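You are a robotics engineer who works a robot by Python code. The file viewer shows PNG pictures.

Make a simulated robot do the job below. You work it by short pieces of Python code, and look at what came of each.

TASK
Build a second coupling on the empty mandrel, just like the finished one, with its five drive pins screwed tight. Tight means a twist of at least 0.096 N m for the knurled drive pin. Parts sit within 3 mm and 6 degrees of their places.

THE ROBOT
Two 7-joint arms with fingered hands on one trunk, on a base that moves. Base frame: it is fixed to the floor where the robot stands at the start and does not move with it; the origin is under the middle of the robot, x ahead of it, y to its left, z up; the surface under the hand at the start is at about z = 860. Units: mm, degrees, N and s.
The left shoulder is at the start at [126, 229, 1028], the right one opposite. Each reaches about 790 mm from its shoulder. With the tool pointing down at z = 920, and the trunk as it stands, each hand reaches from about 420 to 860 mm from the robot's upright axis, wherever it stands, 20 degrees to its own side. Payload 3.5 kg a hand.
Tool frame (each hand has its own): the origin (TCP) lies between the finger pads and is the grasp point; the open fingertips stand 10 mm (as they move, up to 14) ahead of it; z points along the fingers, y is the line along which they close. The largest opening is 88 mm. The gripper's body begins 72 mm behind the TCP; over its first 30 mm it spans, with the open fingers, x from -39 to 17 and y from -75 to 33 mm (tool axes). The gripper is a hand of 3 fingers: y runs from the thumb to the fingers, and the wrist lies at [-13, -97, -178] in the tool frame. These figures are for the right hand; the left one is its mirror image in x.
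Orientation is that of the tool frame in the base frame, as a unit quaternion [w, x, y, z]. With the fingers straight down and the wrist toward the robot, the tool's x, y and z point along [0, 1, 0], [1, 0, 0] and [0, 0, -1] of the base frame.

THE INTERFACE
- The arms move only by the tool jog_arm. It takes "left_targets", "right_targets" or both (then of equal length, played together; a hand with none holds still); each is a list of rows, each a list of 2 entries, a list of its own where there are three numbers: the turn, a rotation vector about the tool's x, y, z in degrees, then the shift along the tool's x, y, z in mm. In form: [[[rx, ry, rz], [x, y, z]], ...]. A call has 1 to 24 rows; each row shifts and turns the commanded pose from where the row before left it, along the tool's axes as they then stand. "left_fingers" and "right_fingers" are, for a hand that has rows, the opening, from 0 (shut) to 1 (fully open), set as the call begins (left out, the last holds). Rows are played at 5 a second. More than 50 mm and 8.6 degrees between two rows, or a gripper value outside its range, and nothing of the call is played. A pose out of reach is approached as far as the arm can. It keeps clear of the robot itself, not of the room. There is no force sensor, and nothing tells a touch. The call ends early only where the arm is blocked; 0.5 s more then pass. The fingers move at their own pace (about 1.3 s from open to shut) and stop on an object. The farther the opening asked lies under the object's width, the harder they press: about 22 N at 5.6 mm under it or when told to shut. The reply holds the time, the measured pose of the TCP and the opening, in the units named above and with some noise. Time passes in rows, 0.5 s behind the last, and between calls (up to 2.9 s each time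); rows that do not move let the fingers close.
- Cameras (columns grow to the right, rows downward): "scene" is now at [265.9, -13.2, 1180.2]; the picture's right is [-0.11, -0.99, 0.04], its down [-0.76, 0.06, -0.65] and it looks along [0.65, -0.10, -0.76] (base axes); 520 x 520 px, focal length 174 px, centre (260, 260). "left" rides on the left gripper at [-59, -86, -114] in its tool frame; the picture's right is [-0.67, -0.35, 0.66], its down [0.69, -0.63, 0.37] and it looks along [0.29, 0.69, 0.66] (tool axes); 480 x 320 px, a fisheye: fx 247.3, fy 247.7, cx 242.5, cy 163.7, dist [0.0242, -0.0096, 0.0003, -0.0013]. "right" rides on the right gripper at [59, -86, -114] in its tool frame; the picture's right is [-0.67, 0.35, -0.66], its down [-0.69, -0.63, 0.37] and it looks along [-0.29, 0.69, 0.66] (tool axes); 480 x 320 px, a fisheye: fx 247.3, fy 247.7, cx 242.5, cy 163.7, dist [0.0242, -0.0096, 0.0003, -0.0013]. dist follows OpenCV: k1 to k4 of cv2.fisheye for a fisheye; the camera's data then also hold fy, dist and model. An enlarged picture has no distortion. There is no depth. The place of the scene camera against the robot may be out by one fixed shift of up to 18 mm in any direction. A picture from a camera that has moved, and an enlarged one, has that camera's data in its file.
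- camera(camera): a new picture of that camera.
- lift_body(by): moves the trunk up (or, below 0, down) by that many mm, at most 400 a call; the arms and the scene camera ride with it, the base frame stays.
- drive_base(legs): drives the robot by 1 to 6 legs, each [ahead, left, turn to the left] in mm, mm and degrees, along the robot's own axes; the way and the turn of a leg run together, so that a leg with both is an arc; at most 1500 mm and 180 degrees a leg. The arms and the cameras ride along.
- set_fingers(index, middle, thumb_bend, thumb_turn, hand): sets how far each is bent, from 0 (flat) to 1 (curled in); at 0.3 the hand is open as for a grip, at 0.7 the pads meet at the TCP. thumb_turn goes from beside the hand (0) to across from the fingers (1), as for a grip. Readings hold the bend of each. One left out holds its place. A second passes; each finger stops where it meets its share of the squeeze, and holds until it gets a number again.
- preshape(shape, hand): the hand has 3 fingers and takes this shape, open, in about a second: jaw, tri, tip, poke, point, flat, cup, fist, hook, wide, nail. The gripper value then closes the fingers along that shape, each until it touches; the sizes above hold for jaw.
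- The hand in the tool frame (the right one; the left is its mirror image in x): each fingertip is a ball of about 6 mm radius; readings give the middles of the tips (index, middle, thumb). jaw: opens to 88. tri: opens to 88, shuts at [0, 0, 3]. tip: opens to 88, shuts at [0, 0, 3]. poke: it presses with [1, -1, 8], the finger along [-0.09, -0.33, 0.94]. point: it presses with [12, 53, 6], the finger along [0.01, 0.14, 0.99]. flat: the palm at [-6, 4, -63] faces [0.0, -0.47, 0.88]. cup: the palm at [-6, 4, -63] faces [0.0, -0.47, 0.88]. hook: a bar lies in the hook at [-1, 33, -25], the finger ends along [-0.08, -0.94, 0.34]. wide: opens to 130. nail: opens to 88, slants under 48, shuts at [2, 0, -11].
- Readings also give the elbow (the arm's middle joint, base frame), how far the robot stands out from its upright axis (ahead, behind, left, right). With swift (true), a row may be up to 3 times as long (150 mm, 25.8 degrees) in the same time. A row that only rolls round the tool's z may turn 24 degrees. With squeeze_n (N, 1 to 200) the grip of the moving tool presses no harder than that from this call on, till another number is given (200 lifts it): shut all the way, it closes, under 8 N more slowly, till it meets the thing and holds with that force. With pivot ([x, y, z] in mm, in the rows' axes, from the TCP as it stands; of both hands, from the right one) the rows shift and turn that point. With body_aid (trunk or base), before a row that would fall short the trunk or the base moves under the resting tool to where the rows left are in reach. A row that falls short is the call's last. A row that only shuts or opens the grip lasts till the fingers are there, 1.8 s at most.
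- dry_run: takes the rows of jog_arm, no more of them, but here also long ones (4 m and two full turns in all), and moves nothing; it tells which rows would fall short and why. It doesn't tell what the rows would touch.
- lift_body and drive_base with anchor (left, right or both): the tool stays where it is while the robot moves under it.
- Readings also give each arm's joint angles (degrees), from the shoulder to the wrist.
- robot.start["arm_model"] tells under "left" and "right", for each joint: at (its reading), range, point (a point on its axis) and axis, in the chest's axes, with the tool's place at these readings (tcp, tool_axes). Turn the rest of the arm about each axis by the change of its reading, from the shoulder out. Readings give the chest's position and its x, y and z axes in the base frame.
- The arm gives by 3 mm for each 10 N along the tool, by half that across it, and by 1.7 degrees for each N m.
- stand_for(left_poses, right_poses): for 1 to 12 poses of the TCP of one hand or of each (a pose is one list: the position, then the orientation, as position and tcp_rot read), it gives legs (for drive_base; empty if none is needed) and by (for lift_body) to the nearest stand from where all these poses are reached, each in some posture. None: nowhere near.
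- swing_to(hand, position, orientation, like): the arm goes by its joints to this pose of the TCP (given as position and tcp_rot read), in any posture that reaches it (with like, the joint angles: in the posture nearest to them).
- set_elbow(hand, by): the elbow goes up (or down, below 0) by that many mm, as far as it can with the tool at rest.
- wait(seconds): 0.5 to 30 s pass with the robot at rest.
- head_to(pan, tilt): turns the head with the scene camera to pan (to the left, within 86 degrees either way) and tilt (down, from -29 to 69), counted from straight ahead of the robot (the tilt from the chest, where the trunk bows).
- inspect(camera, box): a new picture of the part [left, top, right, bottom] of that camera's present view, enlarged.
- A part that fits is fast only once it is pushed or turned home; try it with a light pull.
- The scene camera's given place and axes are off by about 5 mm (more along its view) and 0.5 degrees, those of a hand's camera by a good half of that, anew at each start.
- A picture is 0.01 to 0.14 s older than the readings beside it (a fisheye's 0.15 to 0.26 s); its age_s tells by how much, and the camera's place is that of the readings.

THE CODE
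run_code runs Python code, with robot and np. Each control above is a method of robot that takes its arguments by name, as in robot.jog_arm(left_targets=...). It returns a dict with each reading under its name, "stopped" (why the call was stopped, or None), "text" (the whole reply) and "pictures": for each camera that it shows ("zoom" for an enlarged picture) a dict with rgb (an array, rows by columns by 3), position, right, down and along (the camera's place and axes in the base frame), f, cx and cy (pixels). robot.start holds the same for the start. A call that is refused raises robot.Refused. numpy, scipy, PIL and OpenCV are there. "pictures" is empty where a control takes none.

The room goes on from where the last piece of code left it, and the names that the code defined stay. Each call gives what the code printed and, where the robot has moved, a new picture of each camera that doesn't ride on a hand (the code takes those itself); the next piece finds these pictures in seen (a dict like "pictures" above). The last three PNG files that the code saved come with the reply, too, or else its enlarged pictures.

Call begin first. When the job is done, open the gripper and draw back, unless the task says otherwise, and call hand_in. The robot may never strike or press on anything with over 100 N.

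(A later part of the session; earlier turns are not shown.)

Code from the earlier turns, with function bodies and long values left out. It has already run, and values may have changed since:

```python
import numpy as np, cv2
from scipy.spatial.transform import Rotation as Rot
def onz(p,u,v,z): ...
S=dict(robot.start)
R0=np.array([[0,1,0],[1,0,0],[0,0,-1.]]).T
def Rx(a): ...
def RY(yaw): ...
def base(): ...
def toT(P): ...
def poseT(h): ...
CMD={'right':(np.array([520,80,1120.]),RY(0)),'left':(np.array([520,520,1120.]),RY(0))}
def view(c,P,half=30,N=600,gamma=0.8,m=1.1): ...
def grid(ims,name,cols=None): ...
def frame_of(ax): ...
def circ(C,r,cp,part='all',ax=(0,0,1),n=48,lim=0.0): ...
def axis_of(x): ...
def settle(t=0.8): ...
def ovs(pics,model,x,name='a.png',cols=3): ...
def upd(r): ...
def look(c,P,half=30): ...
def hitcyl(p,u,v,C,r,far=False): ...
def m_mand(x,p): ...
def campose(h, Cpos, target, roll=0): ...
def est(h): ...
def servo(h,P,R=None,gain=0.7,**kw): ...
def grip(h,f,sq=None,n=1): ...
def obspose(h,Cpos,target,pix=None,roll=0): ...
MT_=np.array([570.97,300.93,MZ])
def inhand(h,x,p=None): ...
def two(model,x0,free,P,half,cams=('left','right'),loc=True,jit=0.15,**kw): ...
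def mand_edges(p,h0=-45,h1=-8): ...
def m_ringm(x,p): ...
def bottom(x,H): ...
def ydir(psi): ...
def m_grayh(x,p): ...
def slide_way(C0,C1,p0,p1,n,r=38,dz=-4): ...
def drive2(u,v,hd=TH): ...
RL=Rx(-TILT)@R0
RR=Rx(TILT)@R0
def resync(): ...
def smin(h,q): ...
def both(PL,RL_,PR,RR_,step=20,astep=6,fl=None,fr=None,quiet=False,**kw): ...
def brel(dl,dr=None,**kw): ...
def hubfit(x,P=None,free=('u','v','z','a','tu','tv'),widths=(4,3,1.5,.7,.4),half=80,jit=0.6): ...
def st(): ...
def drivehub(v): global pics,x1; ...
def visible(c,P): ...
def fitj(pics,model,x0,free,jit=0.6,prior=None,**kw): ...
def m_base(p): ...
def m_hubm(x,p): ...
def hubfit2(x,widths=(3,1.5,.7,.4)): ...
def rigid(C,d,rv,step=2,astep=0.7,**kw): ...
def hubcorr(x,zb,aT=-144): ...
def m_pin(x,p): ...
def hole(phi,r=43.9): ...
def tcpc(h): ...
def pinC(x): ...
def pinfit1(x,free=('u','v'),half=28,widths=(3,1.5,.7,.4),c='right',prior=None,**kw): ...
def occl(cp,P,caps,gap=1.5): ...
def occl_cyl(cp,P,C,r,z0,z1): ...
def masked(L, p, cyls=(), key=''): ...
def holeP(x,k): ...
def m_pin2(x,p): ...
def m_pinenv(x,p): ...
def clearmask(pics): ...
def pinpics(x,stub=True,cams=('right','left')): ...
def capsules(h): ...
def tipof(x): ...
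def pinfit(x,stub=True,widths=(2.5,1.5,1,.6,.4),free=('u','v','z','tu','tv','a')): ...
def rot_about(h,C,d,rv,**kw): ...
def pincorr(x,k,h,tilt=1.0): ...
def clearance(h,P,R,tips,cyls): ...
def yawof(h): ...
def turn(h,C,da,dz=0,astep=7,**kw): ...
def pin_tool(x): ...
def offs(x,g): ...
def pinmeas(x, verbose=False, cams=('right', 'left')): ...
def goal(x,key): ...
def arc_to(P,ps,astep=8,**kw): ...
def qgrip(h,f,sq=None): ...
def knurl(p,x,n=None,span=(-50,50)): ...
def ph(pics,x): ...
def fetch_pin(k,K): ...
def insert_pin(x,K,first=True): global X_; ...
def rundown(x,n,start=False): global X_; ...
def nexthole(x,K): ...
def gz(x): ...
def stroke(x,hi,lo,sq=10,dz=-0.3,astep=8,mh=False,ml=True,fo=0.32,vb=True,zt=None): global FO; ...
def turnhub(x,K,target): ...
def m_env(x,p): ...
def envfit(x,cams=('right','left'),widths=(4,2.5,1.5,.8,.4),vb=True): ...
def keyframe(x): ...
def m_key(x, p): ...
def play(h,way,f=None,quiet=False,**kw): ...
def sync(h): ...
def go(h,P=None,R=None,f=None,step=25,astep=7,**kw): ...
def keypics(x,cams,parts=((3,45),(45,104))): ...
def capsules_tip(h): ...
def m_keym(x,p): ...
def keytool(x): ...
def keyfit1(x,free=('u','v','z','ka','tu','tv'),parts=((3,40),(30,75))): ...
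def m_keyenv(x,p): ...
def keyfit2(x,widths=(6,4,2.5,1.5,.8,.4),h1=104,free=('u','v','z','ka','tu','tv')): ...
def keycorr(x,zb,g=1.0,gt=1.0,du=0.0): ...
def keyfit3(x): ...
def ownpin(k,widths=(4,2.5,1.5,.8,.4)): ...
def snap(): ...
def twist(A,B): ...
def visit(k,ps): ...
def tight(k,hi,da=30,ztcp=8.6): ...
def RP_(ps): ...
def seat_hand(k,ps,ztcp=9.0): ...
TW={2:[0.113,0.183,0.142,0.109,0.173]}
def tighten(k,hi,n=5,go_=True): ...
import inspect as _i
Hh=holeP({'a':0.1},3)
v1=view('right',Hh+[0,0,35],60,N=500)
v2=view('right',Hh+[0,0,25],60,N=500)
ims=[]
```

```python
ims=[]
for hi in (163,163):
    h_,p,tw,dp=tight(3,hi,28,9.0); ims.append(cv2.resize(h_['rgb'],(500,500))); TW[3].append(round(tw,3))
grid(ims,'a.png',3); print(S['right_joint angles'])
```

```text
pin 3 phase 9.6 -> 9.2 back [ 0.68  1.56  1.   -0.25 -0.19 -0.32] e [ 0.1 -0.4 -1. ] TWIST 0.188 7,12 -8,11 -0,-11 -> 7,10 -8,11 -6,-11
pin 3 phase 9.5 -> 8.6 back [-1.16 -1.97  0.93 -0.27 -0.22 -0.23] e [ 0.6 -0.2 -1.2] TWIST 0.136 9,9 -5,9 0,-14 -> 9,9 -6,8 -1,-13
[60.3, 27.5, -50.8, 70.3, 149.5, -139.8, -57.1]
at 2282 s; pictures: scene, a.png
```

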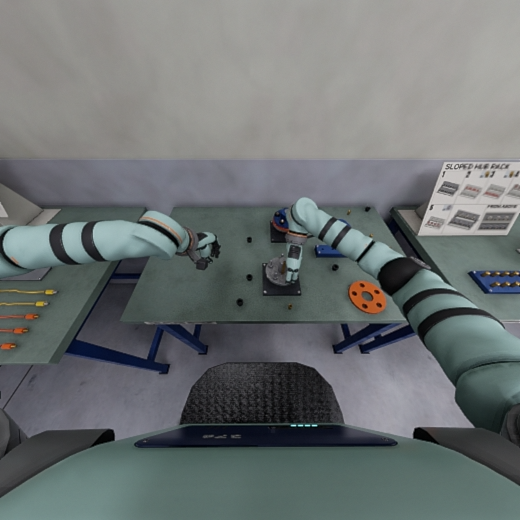

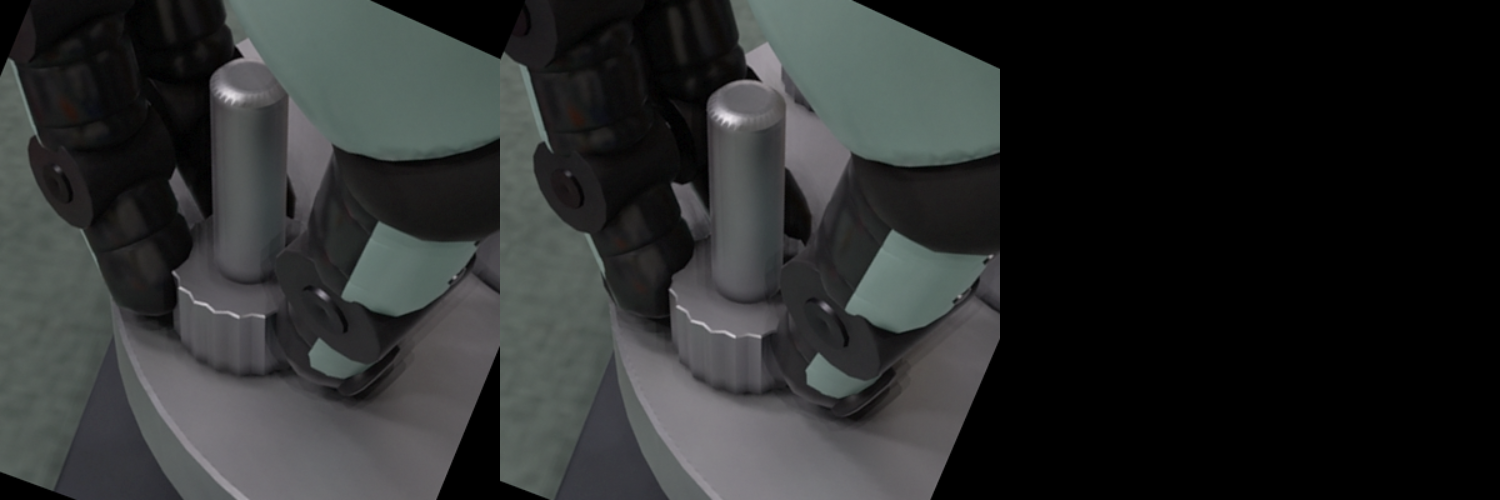

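```python
Hh=holeP({'a':0.1},3)
go('right',Hh+[0,0,110],step=12)
go('right',Hh+[-20,-80,130],RY(60))
v=view('right',[MT_[0],MT_[1],950],80,N=700)
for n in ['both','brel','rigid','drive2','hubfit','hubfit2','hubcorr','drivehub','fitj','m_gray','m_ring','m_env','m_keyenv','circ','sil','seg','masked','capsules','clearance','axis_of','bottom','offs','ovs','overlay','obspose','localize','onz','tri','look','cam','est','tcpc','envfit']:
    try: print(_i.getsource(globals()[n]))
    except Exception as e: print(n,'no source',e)
grid([v['rgb']],'a.png',1)
```

```text
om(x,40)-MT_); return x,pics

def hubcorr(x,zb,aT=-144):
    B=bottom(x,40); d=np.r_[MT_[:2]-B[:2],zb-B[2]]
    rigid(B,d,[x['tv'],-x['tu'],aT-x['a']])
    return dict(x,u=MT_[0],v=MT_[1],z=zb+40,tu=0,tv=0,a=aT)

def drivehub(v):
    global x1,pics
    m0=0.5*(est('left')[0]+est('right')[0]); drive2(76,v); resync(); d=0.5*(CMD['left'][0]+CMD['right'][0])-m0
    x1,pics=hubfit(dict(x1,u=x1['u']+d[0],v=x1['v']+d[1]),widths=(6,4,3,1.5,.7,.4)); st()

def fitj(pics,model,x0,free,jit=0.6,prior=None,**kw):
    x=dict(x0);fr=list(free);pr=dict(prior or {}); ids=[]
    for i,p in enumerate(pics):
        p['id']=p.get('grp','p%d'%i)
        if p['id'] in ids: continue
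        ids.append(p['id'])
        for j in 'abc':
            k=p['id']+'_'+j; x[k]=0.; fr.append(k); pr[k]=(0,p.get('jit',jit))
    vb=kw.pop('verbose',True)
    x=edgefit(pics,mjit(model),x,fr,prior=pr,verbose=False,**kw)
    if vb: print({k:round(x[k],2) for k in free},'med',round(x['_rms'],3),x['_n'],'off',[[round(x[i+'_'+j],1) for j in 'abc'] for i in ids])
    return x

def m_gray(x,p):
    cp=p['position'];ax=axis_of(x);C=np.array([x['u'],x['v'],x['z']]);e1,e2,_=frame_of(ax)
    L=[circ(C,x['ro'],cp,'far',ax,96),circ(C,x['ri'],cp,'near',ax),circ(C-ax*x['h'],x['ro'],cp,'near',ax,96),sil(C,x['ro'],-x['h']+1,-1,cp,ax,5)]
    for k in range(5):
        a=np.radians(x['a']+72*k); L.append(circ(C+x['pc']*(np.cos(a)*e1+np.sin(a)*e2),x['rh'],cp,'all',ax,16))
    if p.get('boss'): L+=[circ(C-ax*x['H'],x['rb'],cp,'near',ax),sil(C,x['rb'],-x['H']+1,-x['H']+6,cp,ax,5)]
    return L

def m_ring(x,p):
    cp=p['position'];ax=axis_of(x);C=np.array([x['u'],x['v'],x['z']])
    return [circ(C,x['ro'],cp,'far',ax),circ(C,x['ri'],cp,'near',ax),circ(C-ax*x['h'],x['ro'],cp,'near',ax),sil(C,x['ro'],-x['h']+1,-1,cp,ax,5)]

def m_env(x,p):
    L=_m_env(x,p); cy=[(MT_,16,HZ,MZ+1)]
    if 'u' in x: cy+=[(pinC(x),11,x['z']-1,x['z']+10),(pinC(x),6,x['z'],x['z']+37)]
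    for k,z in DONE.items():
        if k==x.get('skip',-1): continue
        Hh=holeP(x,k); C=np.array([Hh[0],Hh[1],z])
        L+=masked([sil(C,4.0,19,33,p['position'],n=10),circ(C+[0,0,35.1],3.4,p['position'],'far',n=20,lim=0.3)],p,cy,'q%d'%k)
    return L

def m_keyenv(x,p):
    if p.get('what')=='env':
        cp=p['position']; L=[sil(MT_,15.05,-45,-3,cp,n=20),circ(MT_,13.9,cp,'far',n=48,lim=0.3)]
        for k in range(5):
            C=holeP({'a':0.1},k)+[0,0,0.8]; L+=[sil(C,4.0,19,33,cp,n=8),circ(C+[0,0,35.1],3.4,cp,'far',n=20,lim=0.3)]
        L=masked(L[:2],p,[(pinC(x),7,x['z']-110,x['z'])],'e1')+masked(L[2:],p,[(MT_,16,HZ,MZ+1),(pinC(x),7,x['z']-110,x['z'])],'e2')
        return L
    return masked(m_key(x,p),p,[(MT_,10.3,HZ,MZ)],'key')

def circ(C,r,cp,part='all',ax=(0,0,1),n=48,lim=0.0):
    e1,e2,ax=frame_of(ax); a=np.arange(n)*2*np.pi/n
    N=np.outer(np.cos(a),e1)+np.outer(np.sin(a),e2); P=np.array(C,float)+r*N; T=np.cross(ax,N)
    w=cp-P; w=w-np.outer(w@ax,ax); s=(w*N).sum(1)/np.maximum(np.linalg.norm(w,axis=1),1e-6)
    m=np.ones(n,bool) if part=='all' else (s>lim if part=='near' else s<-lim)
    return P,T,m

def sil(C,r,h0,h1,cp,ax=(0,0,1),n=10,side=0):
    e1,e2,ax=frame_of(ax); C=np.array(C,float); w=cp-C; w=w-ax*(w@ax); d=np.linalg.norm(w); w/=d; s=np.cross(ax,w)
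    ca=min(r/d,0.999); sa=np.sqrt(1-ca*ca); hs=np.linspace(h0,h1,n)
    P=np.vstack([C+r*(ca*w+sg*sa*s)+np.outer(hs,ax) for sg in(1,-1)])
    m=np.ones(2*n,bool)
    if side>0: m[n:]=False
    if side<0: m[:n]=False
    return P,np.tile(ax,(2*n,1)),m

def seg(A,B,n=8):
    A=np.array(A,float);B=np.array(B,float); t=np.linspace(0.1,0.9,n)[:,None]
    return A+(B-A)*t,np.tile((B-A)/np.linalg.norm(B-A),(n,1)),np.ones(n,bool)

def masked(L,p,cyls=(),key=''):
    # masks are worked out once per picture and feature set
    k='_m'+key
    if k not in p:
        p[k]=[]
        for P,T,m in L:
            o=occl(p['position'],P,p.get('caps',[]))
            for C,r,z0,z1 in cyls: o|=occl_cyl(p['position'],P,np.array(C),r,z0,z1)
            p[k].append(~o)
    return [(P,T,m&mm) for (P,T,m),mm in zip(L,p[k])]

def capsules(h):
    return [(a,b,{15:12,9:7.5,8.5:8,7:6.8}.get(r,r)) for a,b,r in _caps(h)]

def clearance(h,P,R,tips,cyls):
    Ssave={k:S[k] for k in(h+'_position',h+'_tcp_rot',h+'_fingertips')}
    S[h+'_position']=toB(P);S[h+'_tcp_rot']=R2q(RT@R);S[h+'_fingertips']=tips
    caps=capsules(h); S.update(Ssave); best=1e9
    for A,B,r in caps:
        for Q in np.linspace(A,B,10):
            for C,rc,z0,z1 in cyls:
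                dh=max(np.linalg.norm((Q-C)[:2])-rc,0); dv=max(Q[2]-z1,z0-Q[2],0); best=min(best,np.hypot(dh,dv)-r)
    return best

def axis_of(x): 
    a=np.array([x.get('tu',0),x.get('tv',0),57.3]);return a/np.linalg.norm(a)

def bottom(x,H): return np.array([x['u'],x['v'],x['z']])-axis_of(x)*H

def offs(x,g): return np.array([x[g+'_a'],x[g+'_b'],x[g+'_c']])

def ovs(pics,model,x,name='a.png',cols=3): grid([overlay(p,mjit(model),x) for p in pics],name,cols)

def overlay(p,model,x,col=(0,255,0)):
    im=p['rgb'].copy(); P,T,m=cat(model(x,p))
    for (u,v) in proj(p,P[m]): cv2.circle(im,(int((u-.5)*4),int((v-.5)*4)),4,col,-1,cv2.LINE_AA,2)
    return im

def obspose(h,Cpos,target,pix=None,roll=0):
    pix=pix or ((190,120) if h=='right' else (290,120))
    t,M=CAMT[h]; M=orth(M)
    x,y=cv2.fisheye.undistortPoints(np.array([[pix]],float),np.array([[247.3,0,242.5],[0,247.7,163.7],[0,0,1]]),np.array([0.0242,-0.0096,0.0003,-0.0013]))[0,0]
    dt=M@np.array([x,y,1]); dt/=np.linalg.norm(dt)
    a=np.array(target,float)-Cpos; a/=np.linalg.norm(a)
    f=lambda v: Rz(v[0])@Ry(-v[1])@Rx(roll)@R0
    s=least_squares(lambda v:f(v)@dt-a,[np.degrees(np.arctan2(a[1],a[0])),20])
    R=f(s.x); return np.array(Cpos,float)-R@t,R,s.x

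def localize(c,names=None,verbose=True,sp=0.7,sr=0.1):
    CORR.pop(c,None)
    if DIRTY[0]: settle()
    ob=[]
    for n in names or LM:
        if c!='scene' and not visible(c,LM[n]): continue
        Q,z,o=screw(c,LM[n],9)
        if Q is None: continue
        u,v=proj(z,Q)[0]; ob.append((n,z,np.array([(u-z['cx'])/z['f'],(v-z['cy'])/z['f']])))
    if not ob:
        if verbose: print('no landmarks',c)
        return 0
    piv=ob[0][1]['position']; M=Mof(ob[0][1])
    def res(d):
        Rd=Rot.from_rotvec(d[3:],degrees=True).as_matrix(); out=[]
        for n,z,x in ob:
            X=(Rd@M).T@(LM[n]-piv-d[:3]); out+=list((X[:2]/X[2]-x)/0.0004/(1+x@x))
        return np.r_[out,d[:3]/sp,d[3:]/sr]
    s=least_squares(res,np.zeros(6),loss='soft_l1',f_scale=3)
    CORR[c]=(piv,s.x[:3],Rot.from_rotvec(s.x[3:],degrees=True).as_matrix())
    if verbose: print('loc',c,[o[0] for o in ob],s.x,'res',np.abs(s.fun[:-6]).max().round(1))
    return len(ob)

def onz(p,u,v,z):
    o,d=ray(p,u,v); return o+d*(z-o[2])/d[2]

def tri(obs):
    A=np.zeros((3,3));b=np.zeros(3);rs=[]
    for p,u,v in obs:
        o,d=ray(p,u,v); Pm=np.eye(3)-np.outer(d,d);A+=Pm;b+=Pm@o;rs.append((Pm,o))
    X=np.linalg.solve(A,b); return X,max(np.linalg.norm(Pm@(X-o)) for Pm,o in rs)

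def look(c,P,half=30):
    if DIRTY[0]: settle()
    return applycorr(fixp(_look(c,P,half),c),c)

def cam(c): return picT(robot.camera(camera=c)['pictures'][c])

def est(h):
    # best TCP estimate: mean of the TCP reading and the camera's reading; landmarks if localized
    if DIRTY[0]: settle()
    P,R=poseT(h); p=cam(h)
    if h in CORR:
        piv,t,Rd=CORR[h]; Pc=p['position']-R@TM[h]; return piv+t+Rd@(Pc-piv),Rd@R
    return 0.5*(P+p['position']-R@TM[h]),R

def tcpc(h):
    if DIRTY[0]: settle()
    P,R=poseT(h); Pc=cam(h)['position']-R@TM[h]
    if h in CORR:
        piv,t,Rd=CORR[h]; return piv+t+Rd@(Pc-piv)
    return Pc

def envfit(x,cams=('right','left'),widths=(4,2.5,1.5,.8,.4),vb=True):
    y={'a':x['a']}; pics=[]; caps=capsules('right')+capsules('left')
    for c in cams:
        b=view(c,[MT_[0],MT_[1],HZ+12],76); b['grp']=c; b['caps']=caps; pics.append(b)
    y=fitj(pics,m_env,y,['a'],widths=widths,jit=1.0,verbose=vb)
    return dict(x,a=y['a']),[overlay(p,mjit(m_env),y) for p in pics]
at 2290 s; pictures: scene, a.png
```

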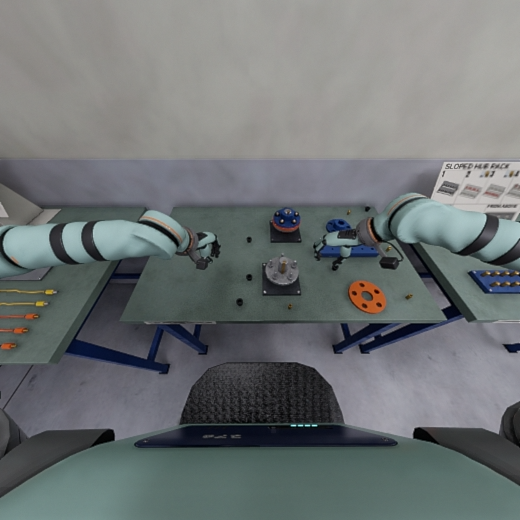

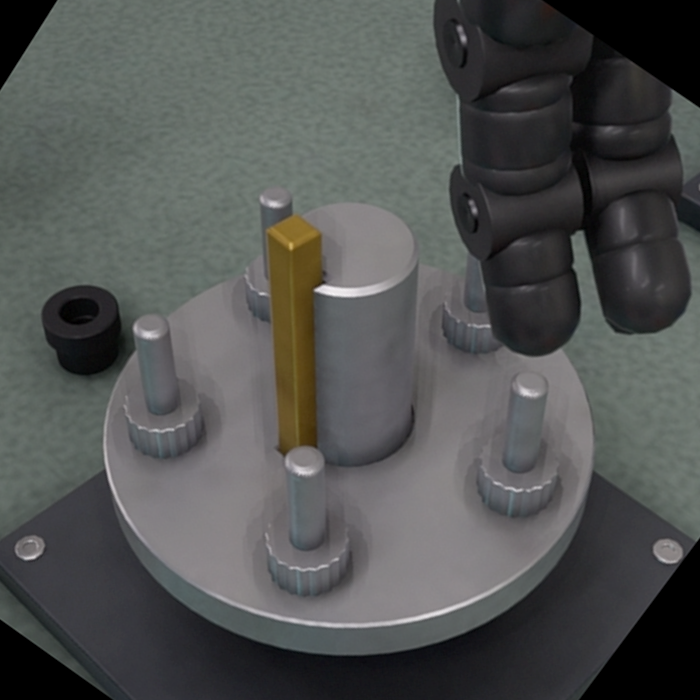

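```python
print(RL,RR)
v=view('scene',[490,0,865],130,N=700)
grid([v['rgb']],'a.png',1)
```

```text
[[ 0.    1.    0.  ]
 [ 0.57  0.   -0.82]
 [-0.82  0.   -0.57]] [[ 0.    1.    0.  ]
 [ 0.57  0.    0.82]
 [ 0.82  0.   -0.57]]
at 2290 s; pictures: a.png
```

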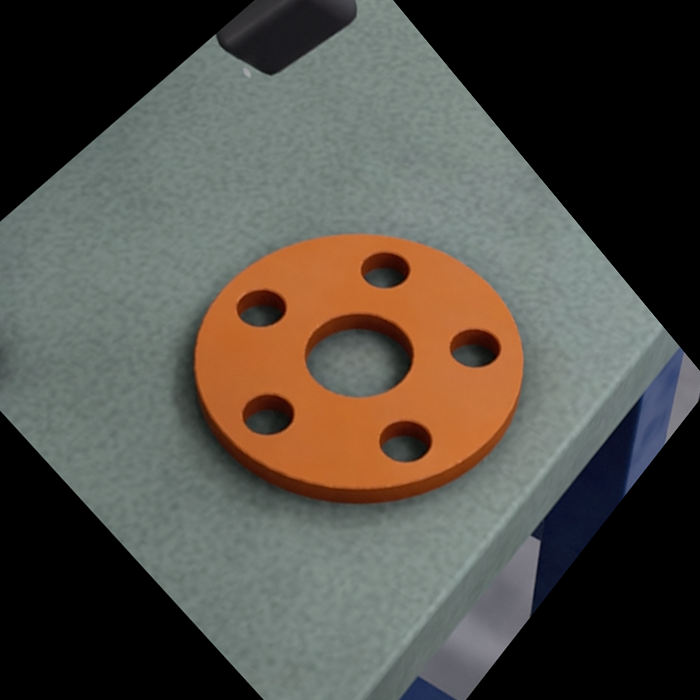

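```python
print(base(),toT([base()[0],base()[1],0]))
go('right',[520,200,1090],RY(20)); go('left',[540,520,1090],RY(-10))
upd(robot.preshape(shape='tip',hand='left')); upd(robot.preshape(shape='tip',hand='right'))
RL=Rx(-45)@R0; RR=Rx(45)@R0
go('right',[520,270,1080],RR,f=0.6); go('left',[520,480,1080],RL,f=0.6)
print(S['left_fingertips'],S['right_fingertips'])
print(S['left_joint angles'],S['right_joint angles'],S['stands out'])
```

```text
[248.3 305.2 -23. ] [110.63 377.57   0.  ]
[[-0.6, 31.7, 2.7], [8.6, -3.1, -39.4], [-0.2, -33.4, 2.6]] [[-0.1, 30.8, 3.0], [-7.9, -3.3, -39.2], [0.0, -32.2, 3.7]]
[49.2, 73.6, -53.7, 135.7, 55.2, -48.4, 116.5] [43.7, 71.9, -46.8, 135.0, 59.4, -50.4, 111.4] [459.0, 261.0, 559.0, 563.0]
at 2303 s; pictures: scene
```

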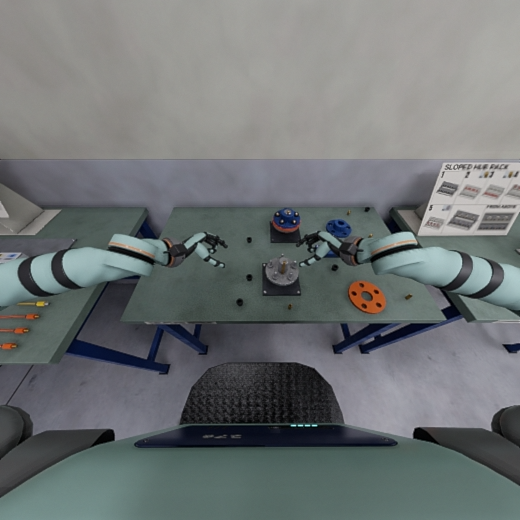

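```python
drive2(55,378); resync()
drive2(55,40); resync()
print(toT([base()[0],base()[1],0]),CMD['left'][0],CMD['right'][0],S['left_elbow'],S['right_elbow'])
ims=[view(c,[490,0,868],100,N=600) for c in('left','right')]
grid([p['rgb'] for p in ims],'a.png',2)
```

```text
drive None [196.5 327.9 -22.9] [ 54.08 378.43   0.  ]
(array([ 1.5 , -0.03,  1.27]), array([-0.11, -0.15, -0.2 ])) (array([ 0.85, -1.36,  1.6 ]), array([ 0.41, -0.05, -0.22]))
drive None [ 66.5  24.2 -22.9] [51.93 48.08  0.  ]
(array([ 1.8 , -3.27,  0.14]), array([-0.12, -0.09, -0.05])) (array([ 1.6 , -3.46,  0.61]), array([ 0.43, -0.01, -0.3 ]))
[51.94 48.3   0.  ] [ 463.24  147.71 1080.22] [ 463.09  -61.2  1080.97] [437.6, 406.0, 1210.9] [39.1, -506.4, 1192.8]
at 2308 s; pictures: scene, a.png
```

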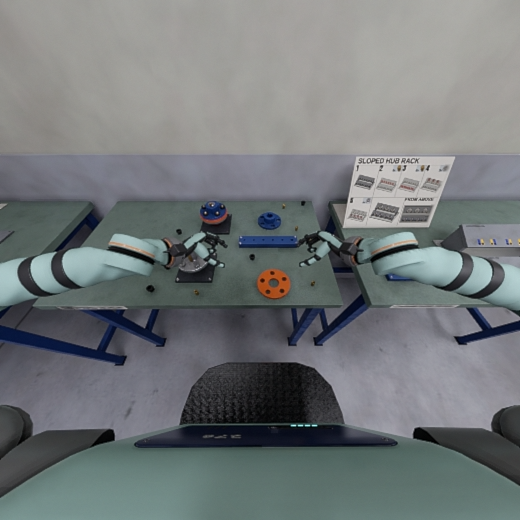

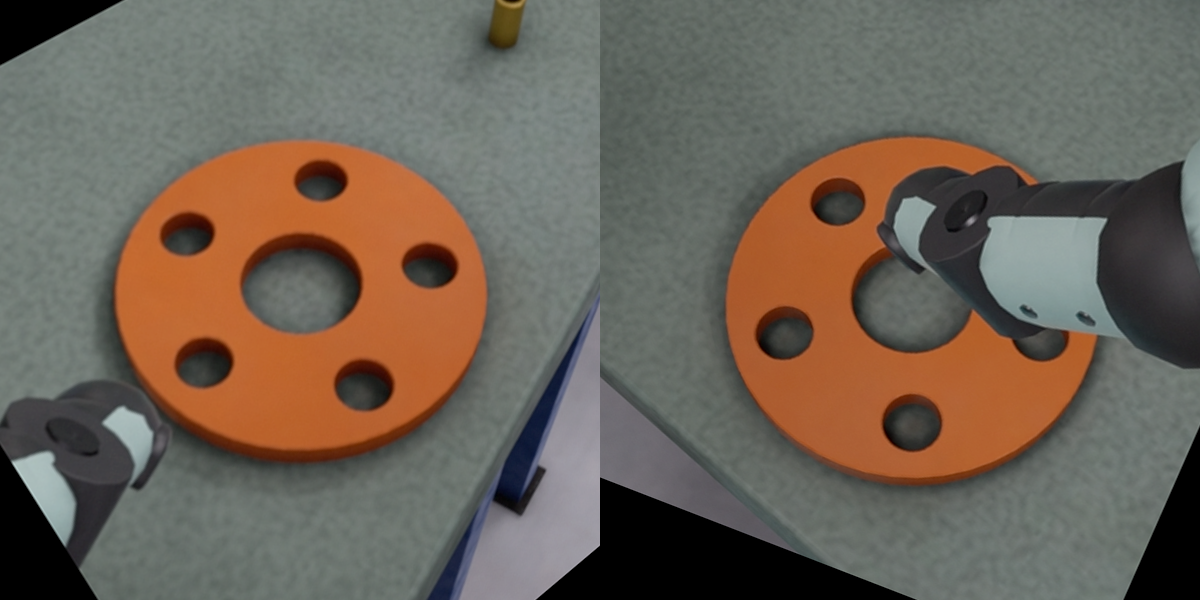

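```python
p=ims[0]; Cc=onz(p,301,283,871); print(Cc)
for uv in[(321,180),(430,265),(364,384),(204,362),(187,234)]:
    d=onz(p,*uv,871)-Cc; print(np.round(np.hypot(*d[:2]),1),np.round(np.degrees(np.arctan2(d[1],d[0])),1))
a0=np.degrees(np.arctan2(*(onz(p,364,384,871)-Cc)[[1,0]]))
both([Cc[0],Cc[1]+90,950],RL,[Cc[0],Cc[1]-90,950],RR); settle(); resync()
def m_disc(x,p):
    cp=p['position'];ax=axis_of(x);C=np.array([x['u'],x['v'],x['z']]);e1,e2,_=frame_of(ax)
    L=[circ(C,x['ro'],cp,'far',ax,96),circ(C,x['ri'],cp,'near',ax),circ(C-ax*x['h'],x['ro'],cp,'near',ax,96,lim=0.2),circ(C-ax*x['h'],x['ri'],cp,'far',ax,48,lim=0.5)]
    for k in range(5):
        a=np.radians(x['a']+72*k); L.append(circ(C+x['pc']*(np.cos(a)*e1+np.sin(a)*e2),x['rh'],cp,'all',ax,24))
    return masked(L,p,p.get('cyls',()),'disc')
print(frame_of((0,0,1)))
def discpics(x,half=75,cams=('left','right')):
    pics=[]; caps=capsules('left')+capsules('right')
    for c in cams:
        p=view(c,[x['u'],x['v'],x['z']-4],half); p.update(grp=c,caps=caps); pics.append(p)
    return pics
xd=dict(u=Cc[0],v=Cc[1],z=871.2,a=a0,tu=0,tv=0,ro=62,ri=21,h=10,pc=43.85,rh=10)
pics=discpics(xd)
xd=fitj(pics,m_disc,xd,['u','v','a','ro','ri','rh'],widths=(5,3,1.5),jit=1.0)
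xd=fitj(pics,m_disc,xd,['u','v','z','a','ro','ri','rh','h'],widths=(1.5,.8,.4),jit=0.6)
ovs(pics,m_disc,xd,cols=2)
```

```text
[492.2   -4.29 871.  ]
44.4 -68.0
44.1 -139.3
43.3 148.5
43.4 75.6
44.0 3.8
L [494.14  84.05 950.2 ] [ 1.93 -1.66  0.2 ] R [491.84 -95.25 950.6 ] [-0.36 -0.96  0.6 ]
(array([1., 0., 0.]), array([0., 1., 0.]), array([0., 0., 1.]))
{'u': 493.65, 'v': -3.92, 'a': 148.04, 'ro': 61.57, 'ri': 20.51, 'rh': 9.28} med 0.115 [202, 210] off [[-0.8, -0.3, -2.0], [0.8, 0.3, -0.6]]
{'u': 493.59, 'v': -3.89, 'z': 869.86, 'a': 148.05, 'ro': 61.72, 'ri': 20.27, 'rh': 9.29, 'h': 8.81} med 0.058 [238, 240] off [[-0.8, -0.2, -0.7], [0.8, 0.2, 0.7]]
at 2311 s; pictures: scene, a.png
```

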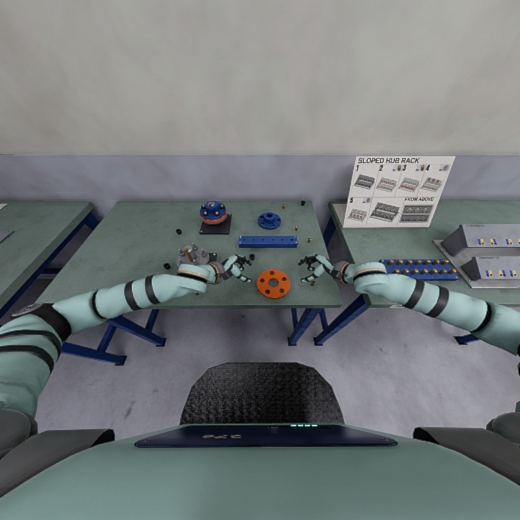

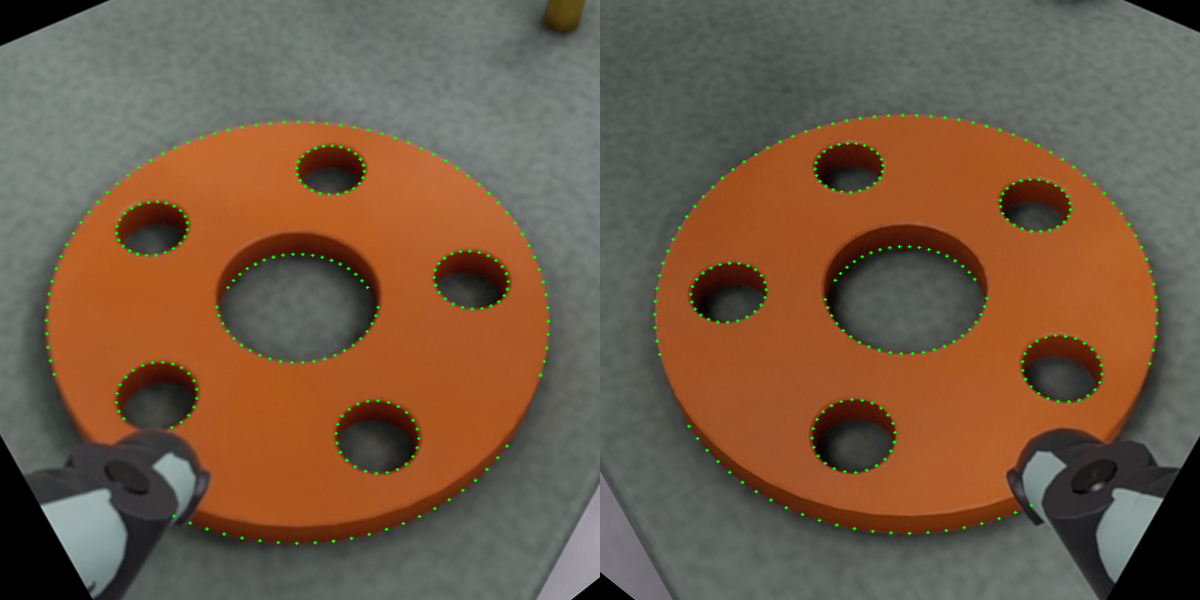

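```python
Cd=np.array([xd['u'],xd['v'],0])
both(Cd+[0,72,900],RL,Cd+[0,-72,900],RR,fl=0.55,fr=0.55); settle(); resync()
both(Cd+[0,70,874],RL,Cd+[0,-70,874],RR,step=6); settle()
def tipsW(h,o=0):
    P,R=poseT(h); P=tcpc(h); return np.array([P+R@np.array(t) for t in S[h+'_fingertips']])[[0,2]]-o
pics=discpics(xd); x1=fitj(pics,m_disc,xd,['u','v','z','a'],widths=(3,1.5,.8,.4),jit=1.0)
for h in('left','right'): print(h,tipsW(h,offs(x1,h))-[x1['u'],x1['v'],x1['z']])
ims=[view(h,tipsW(h).mean(0),50,N=600)['rgb'] for h in('left','right')]
ims+=[view(c,tipsW(h).mean(0),50,N=600)['rgb'] for c,h in(('right','left'),('left','right'))]
grid(ims,'a.png',2); st()
```

```text
L [492.99  67.95 899.8 ] [-0.6  -0.15 -0.2 ] R [494.85 -75.32 900.8 ] [1.26 0.57 0.8 ]
L [491.57  66.16 873.2 ] [-2.02  0.06 -0.8 ] R [495.45 -74.42 873.9 ] [ 1.86 -0.52 -0.1 ]
{'u': 493.15, 'v': -3.83, 'z': 869.91, 'a': 148.1} med 0.077 [202, 233] off [[-0.3, 0.8, -0.0], [0.3, -0.8, 0.0]]
left [[ 30.33  68.85   1.22]
 [-31.28  68.47   1.61]]
right [[ 31.   -67.05   0.77]
 [-29.   -68.67   2.24]]
[1.1, 30.4, 3.4] [0.3, -31.2, 3.2] [0.6, 30.1, 3.5] [0.5, -29.9, 1.1]
at 2315 s; pictures: scene, a.png
```

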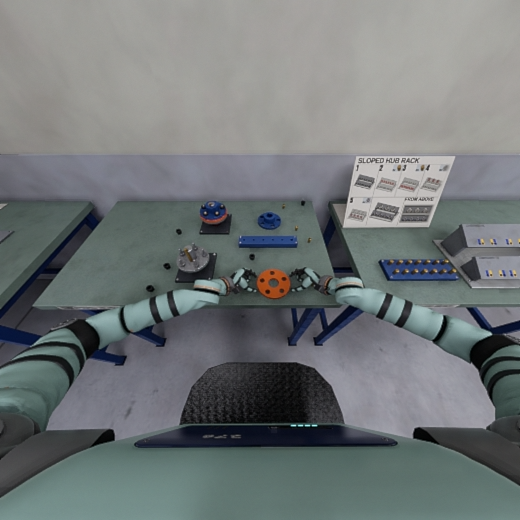

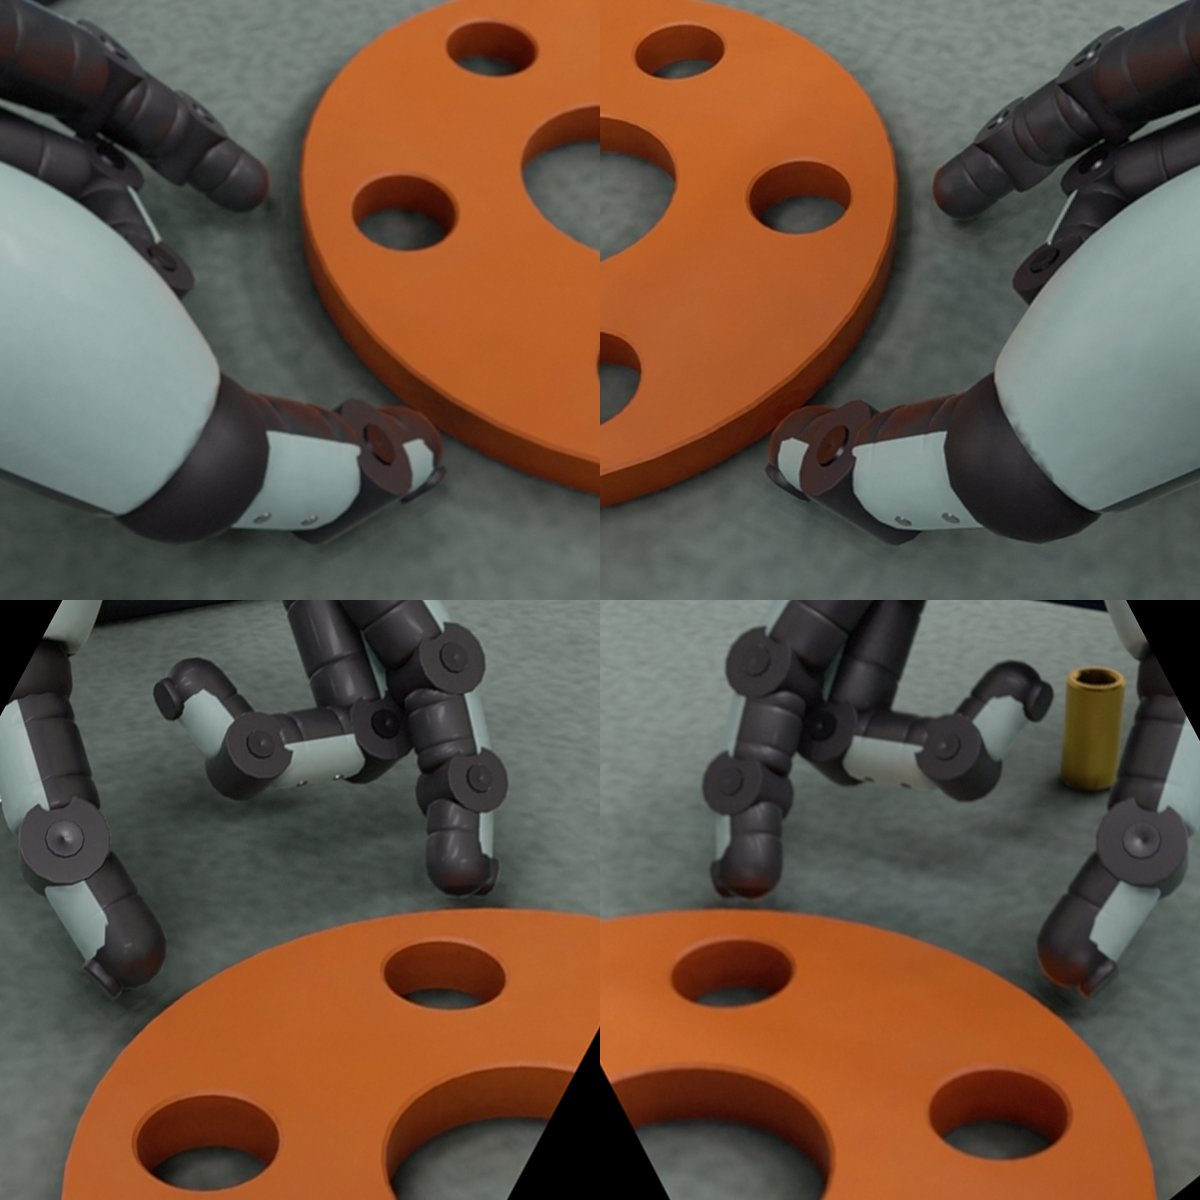

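```python
brel([0,-3,-4.6],[0,3,-4.6],step=2); settle()
def tipsrel(x):
    for h in('left','right'):
        t=tipsW(h,offs(x,h))-[x['u'],x['v'],x['z']]; print(h,t.round(1).tolist(),np.hypot(t[:,0],t[:,1]).round(1))
def dfit(x,free=('u','v','z','a','tu','tv'),widths=(3,1.5,.8,.4),jit=1.0):
    global pics
    pics=discpics(x); return fitj(pics,m_disc,x,list(free),widths=widths,jit=jit)
x1=dfit(x1,('u','v','z','a')); tipsrel(x1)
brel([0,-9,0],[0,8.5,0],step=1.5); settle()
x1=dfit(x1); tipsrel(x1); st()
ims=[view(c,tipsW(h).mean(0),50,N=600)['rgb'] for c,h in(('right','left'),('left','right'))]
grid(ims,'a.png',2)
```

```text
L [494.22  62.18 869.6 ] [ 0.63 -0.93  0.2 ] R [495.02 -72.87 869.9 ] [ 1.43 -1.97  0.5 ]
{'u': 492.52, 'v': -3.89, 'z': 869.81, 'a': 148.01} med 0.091 [195, 228] off [[-0.3, 0.8, -0.3], [0.3, -0.8, 0.3]]
left [[31.4, 65.1, -3.3], [-29.8, 64.4, -2.0]] [72.3 70.9]
right [[30.8, -64.8, -2.6], [-29.2, -66.4, -1.1]] [71.7 72.5]
L [493.59  56.71 871.5 ] [0.  2.6 2.1] R [493.99 -65.27 870.1 ] [ 0.4  -2.88  0.7 ]
{'u': 492.25, 'v': -4.76, 'z': 869.88, 'a': 147.8, 'tu': 0.1, 'tv': -0.04} med 0.071 [190, 233] off [[-0.5, 0.5, 0.0], [0.5, -0.5, -0.0]]
left [[29.5, 58.6, -2.3], [-27.8, 59.3, -1.7]] [65.6 65.5]
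right [[30.7, -56.9, -3.5], [-29.5, -57.1, -3.4]] [64.7 64.3]
[0.5, 27.4, 3.4] [0.6, -29.9, 2.3] [-0.5, 29.6, 3.7] [-0.7, -30.6, 3.4]
at 2320 s; pictures: scene, a.png
```

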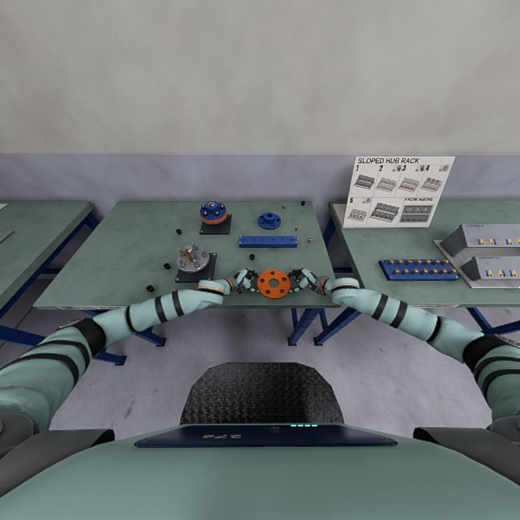

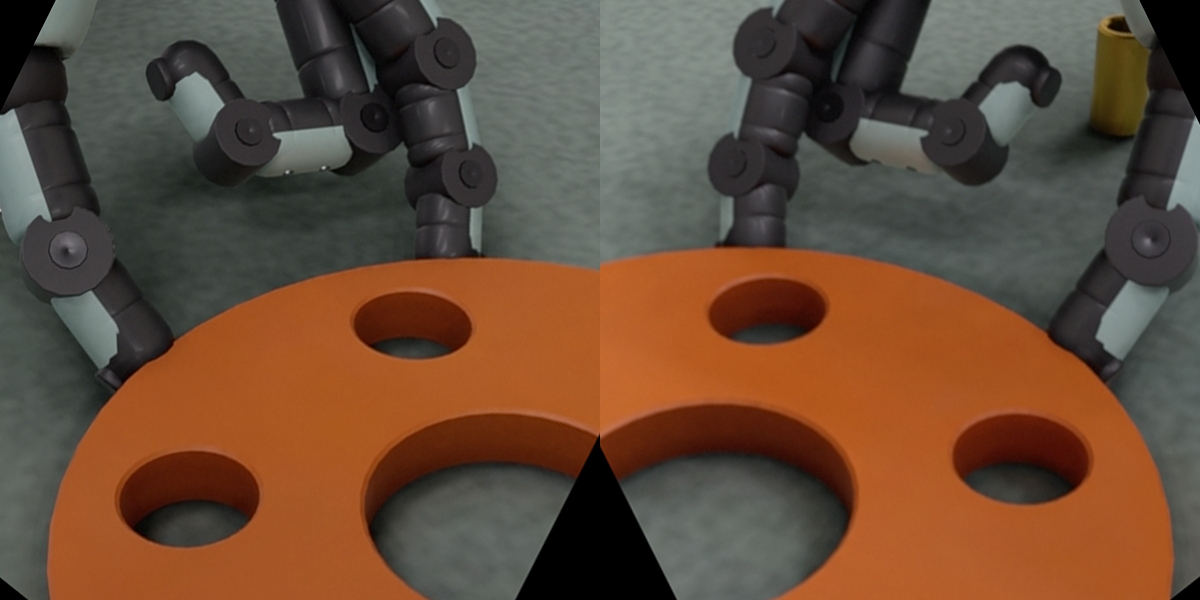

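```python
brel([0,0,10],step=2); settle()
x1=dfit(dict(x1,z=x1['z']+9),widths=(6,3,1.5,.8,.4)); tipsrel(x1); st()
ovs(pics,m_disc,x1,cols=2)
```

```text
L [494.4   55.31 877.9 ] [ 0.81  1.2  -1.5 ] R [493.91 -65.85 877.4 ] [ 0.32 -3.45 -2.  ]
{'u': 491.8, 'v': -5.08, 'z': 876.72, 'a': 147.06, 'tu': -0.69, 'tv': -0.7} med 0.091 [180, 221] off [[0.4, 0.4, 0.1], [-0.4, -0.4, -0.1]]
left [[33.0, 58.1, -1.4], [-29.2, 58.4, -1.3]] [66.8 65.3]
right [[31.6, -58.6, -1.8], [-27.3, -60.8, -1.9]] [66.6 66.7]
[1.3, 30.3, 2.7] [1.3, -31.9, 2.4] [-0.5, 29.0, 2.9] [-2.2, -29.9, 1.2]
at 2322 s; pictures: scene, a.png
```

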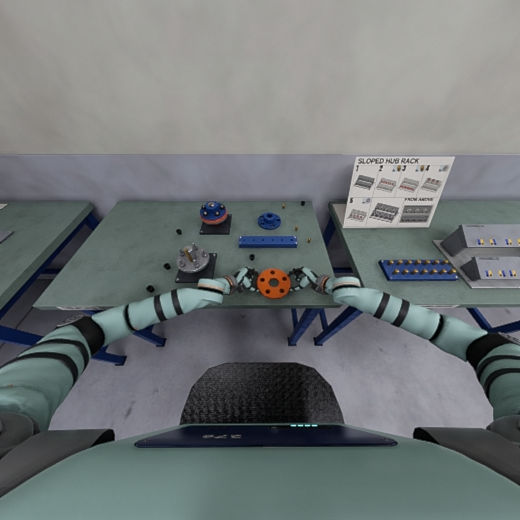

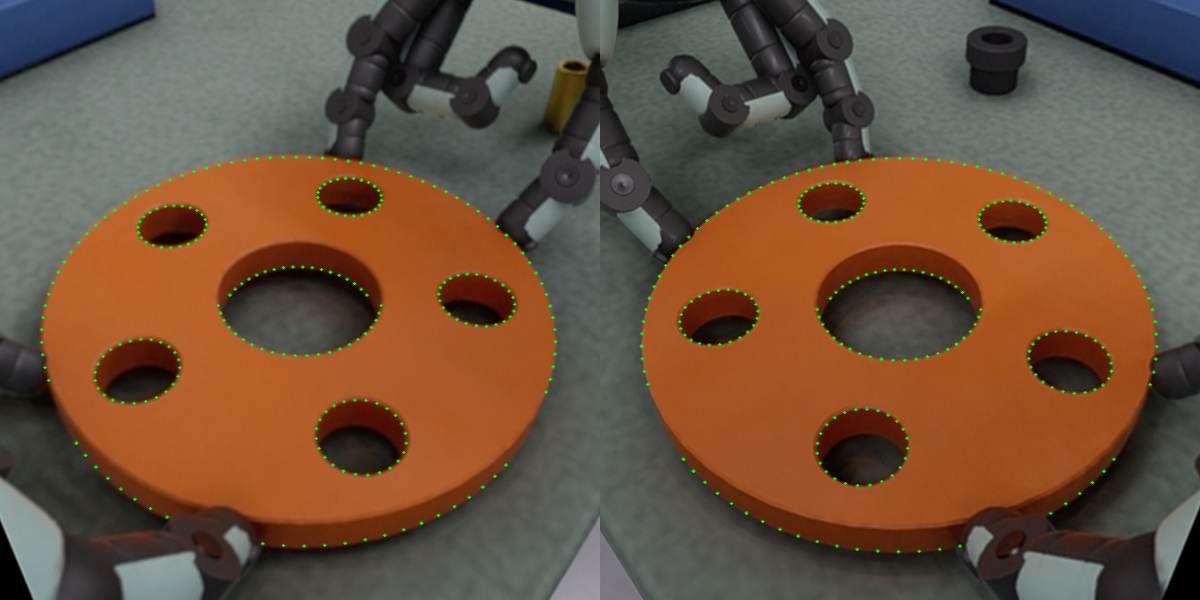

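```python
for i in range(2):
    upd(robot.wait(seconds=6)); settle()
    x1=dfit(x1,widths=(3,1.5,.8,.4)); tipsrel(x1); st()
ims=[view(c,tipsW(h)[i],18,N=400)['rgb'] for c,h in(('right','left'),('left','right'),('left','left'),('right','right')) for i in (0,1)]
grid(ims,'a.png',4)
```

```text
{'u': 491.8, 'v': -5.08, 'z': 876.67, 'a': 147.07, 'tu': -0.71, 'tv': -0.71} med 0.094 [181, 218] off [[0.4, 0.4, 0.2], [-0.4, -0.4, -0.2]]
left [[33.0, 58.1, -1.4], [-29.2, 58.5, -1.3]] [66.9 65.3]
right [[31.6, -58.7, -1.8], [-27.3, -60.8, -1.9]] [66.7 66.7]
[1.3, 30.3, 2.7] [1.3, -31.9, 2.4] [-0.5, 29.0, 2.9] [-2.2, -29.9, 1.2]
{'u': 491.8, 'v': -5.06, 'z': 876.68, 'a': 147.07, 'tu': -0.7, 'tv': -0.73} med 0.088 [179, 219] off [[0.4, 0.4, 0.2], [-0.4, -0.4, -0.2]]
left [[33.1, 58.1, -1.4], [-29.1, 58.4, -1.4]] [66.8 65.3]
right [[31.6, -58.7, -1.7], [-27.3, -60.8, -1.9]] [66.7 66.7]
[1.3, 30.3, 2.7] [1.3, -31.9, 2.4] [-0.5, 29.0, 2.9] [-2.2, -29.9, 1.2]
at 2336 s; pictures: scene, a.png
```

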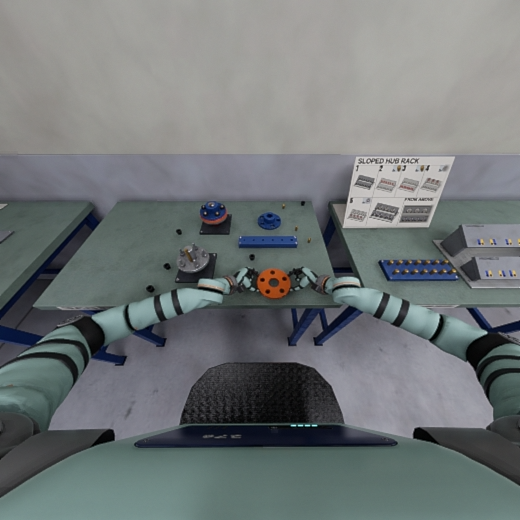

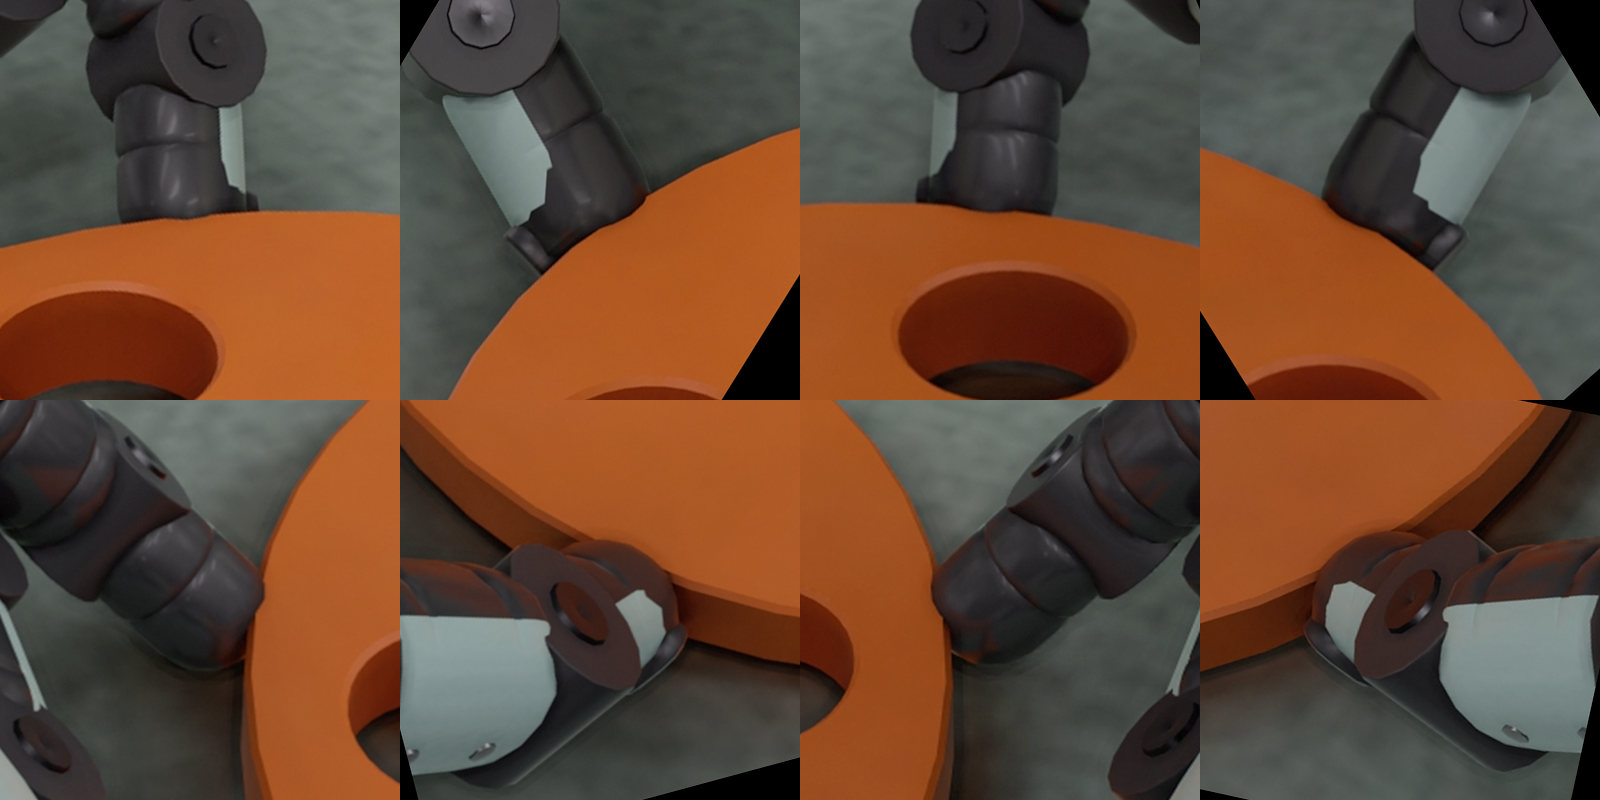

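```python
brel([0,0,25],step=3); settle()
x1=dfit(dict(x1,z=x1['z']+25),widths=(5,3,1.5,.8,.4)); tipsrel(x1); st()
def rollhands(d):
    A=[]
    for h,sg in(('left',-1),('right',1)):
        P,R=CMD[h]; C=P+R@[0,0,3]; Rd=Rot.from_rotvec(sg*d*R[:,1],degrees=True).as_matrix(); A+=[C+Rd@(P-C),Rd@R]
    both(*A,astep=1.5); settle()
rollhands(15)
x1=dfit(x1,widths=(5,3,1.5,.8,.4)); tipsrel(x1); st()
ovs(pics,m_disc,x1,cols=2)
```

```text
L [493.84  55.08 905.5 ] [0.25 0.97 1.1 ] R [492.92 -64.53 901.7 ] [-0.67 -2.13 -2.7 ]
{'u': 489.93, 'v': -4.57, 'z': 901.74, 'a': 146.82, 'tu': -0.79, 'tv': -1.71} med 0.081 [215, 223] off [[0.5, 1.1, -0.5], [-0.5, -1.1, 0.5]]
left [[33.7, 57.9, -0.0], [-28.5, 58.3, 0.0]] [67.  64.9]
right [[31.4, -58.5, -2.2], [-27.5, -60.6, -2.4]] [66.4 66.5]
[1.3, 30.3, 2.7] [1.3, -31.9, 2.4] [-0.5, 29.0, 2.9] [-2.2, -29.9, 1.2]
L [493.83  56.91 904.8 ] [0.24 2.33 1.02] R [493.21 -64.95 902.1 ] [-0.38 -2.08 -1.68]
{'u': 489.72, 'v': -4.76, 'z': 903.21, 'a': 146.73, 'tu': -0.62, 'tv': -0.54} med 0.094 [198, 212] off [[-0.9, 0.2, -0.0], [0.9, -0.2, 0.0]]
left [[33.9, 57.7, -0.3], [-28.6, 59.7, -3.0]] [66.9 66.2]
right [[32.2, -58.1, -2.1], [-27.3, -58.9, -2.2]] [66.4 64.9]
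[-0.2, 29.6, 2.7] [3.0, -32.9, 2.3] [-1.8, 28.8, 2.7] [-2.1, -30.7, 2.0]
at 2342 s; pictures: scene, a.png
```

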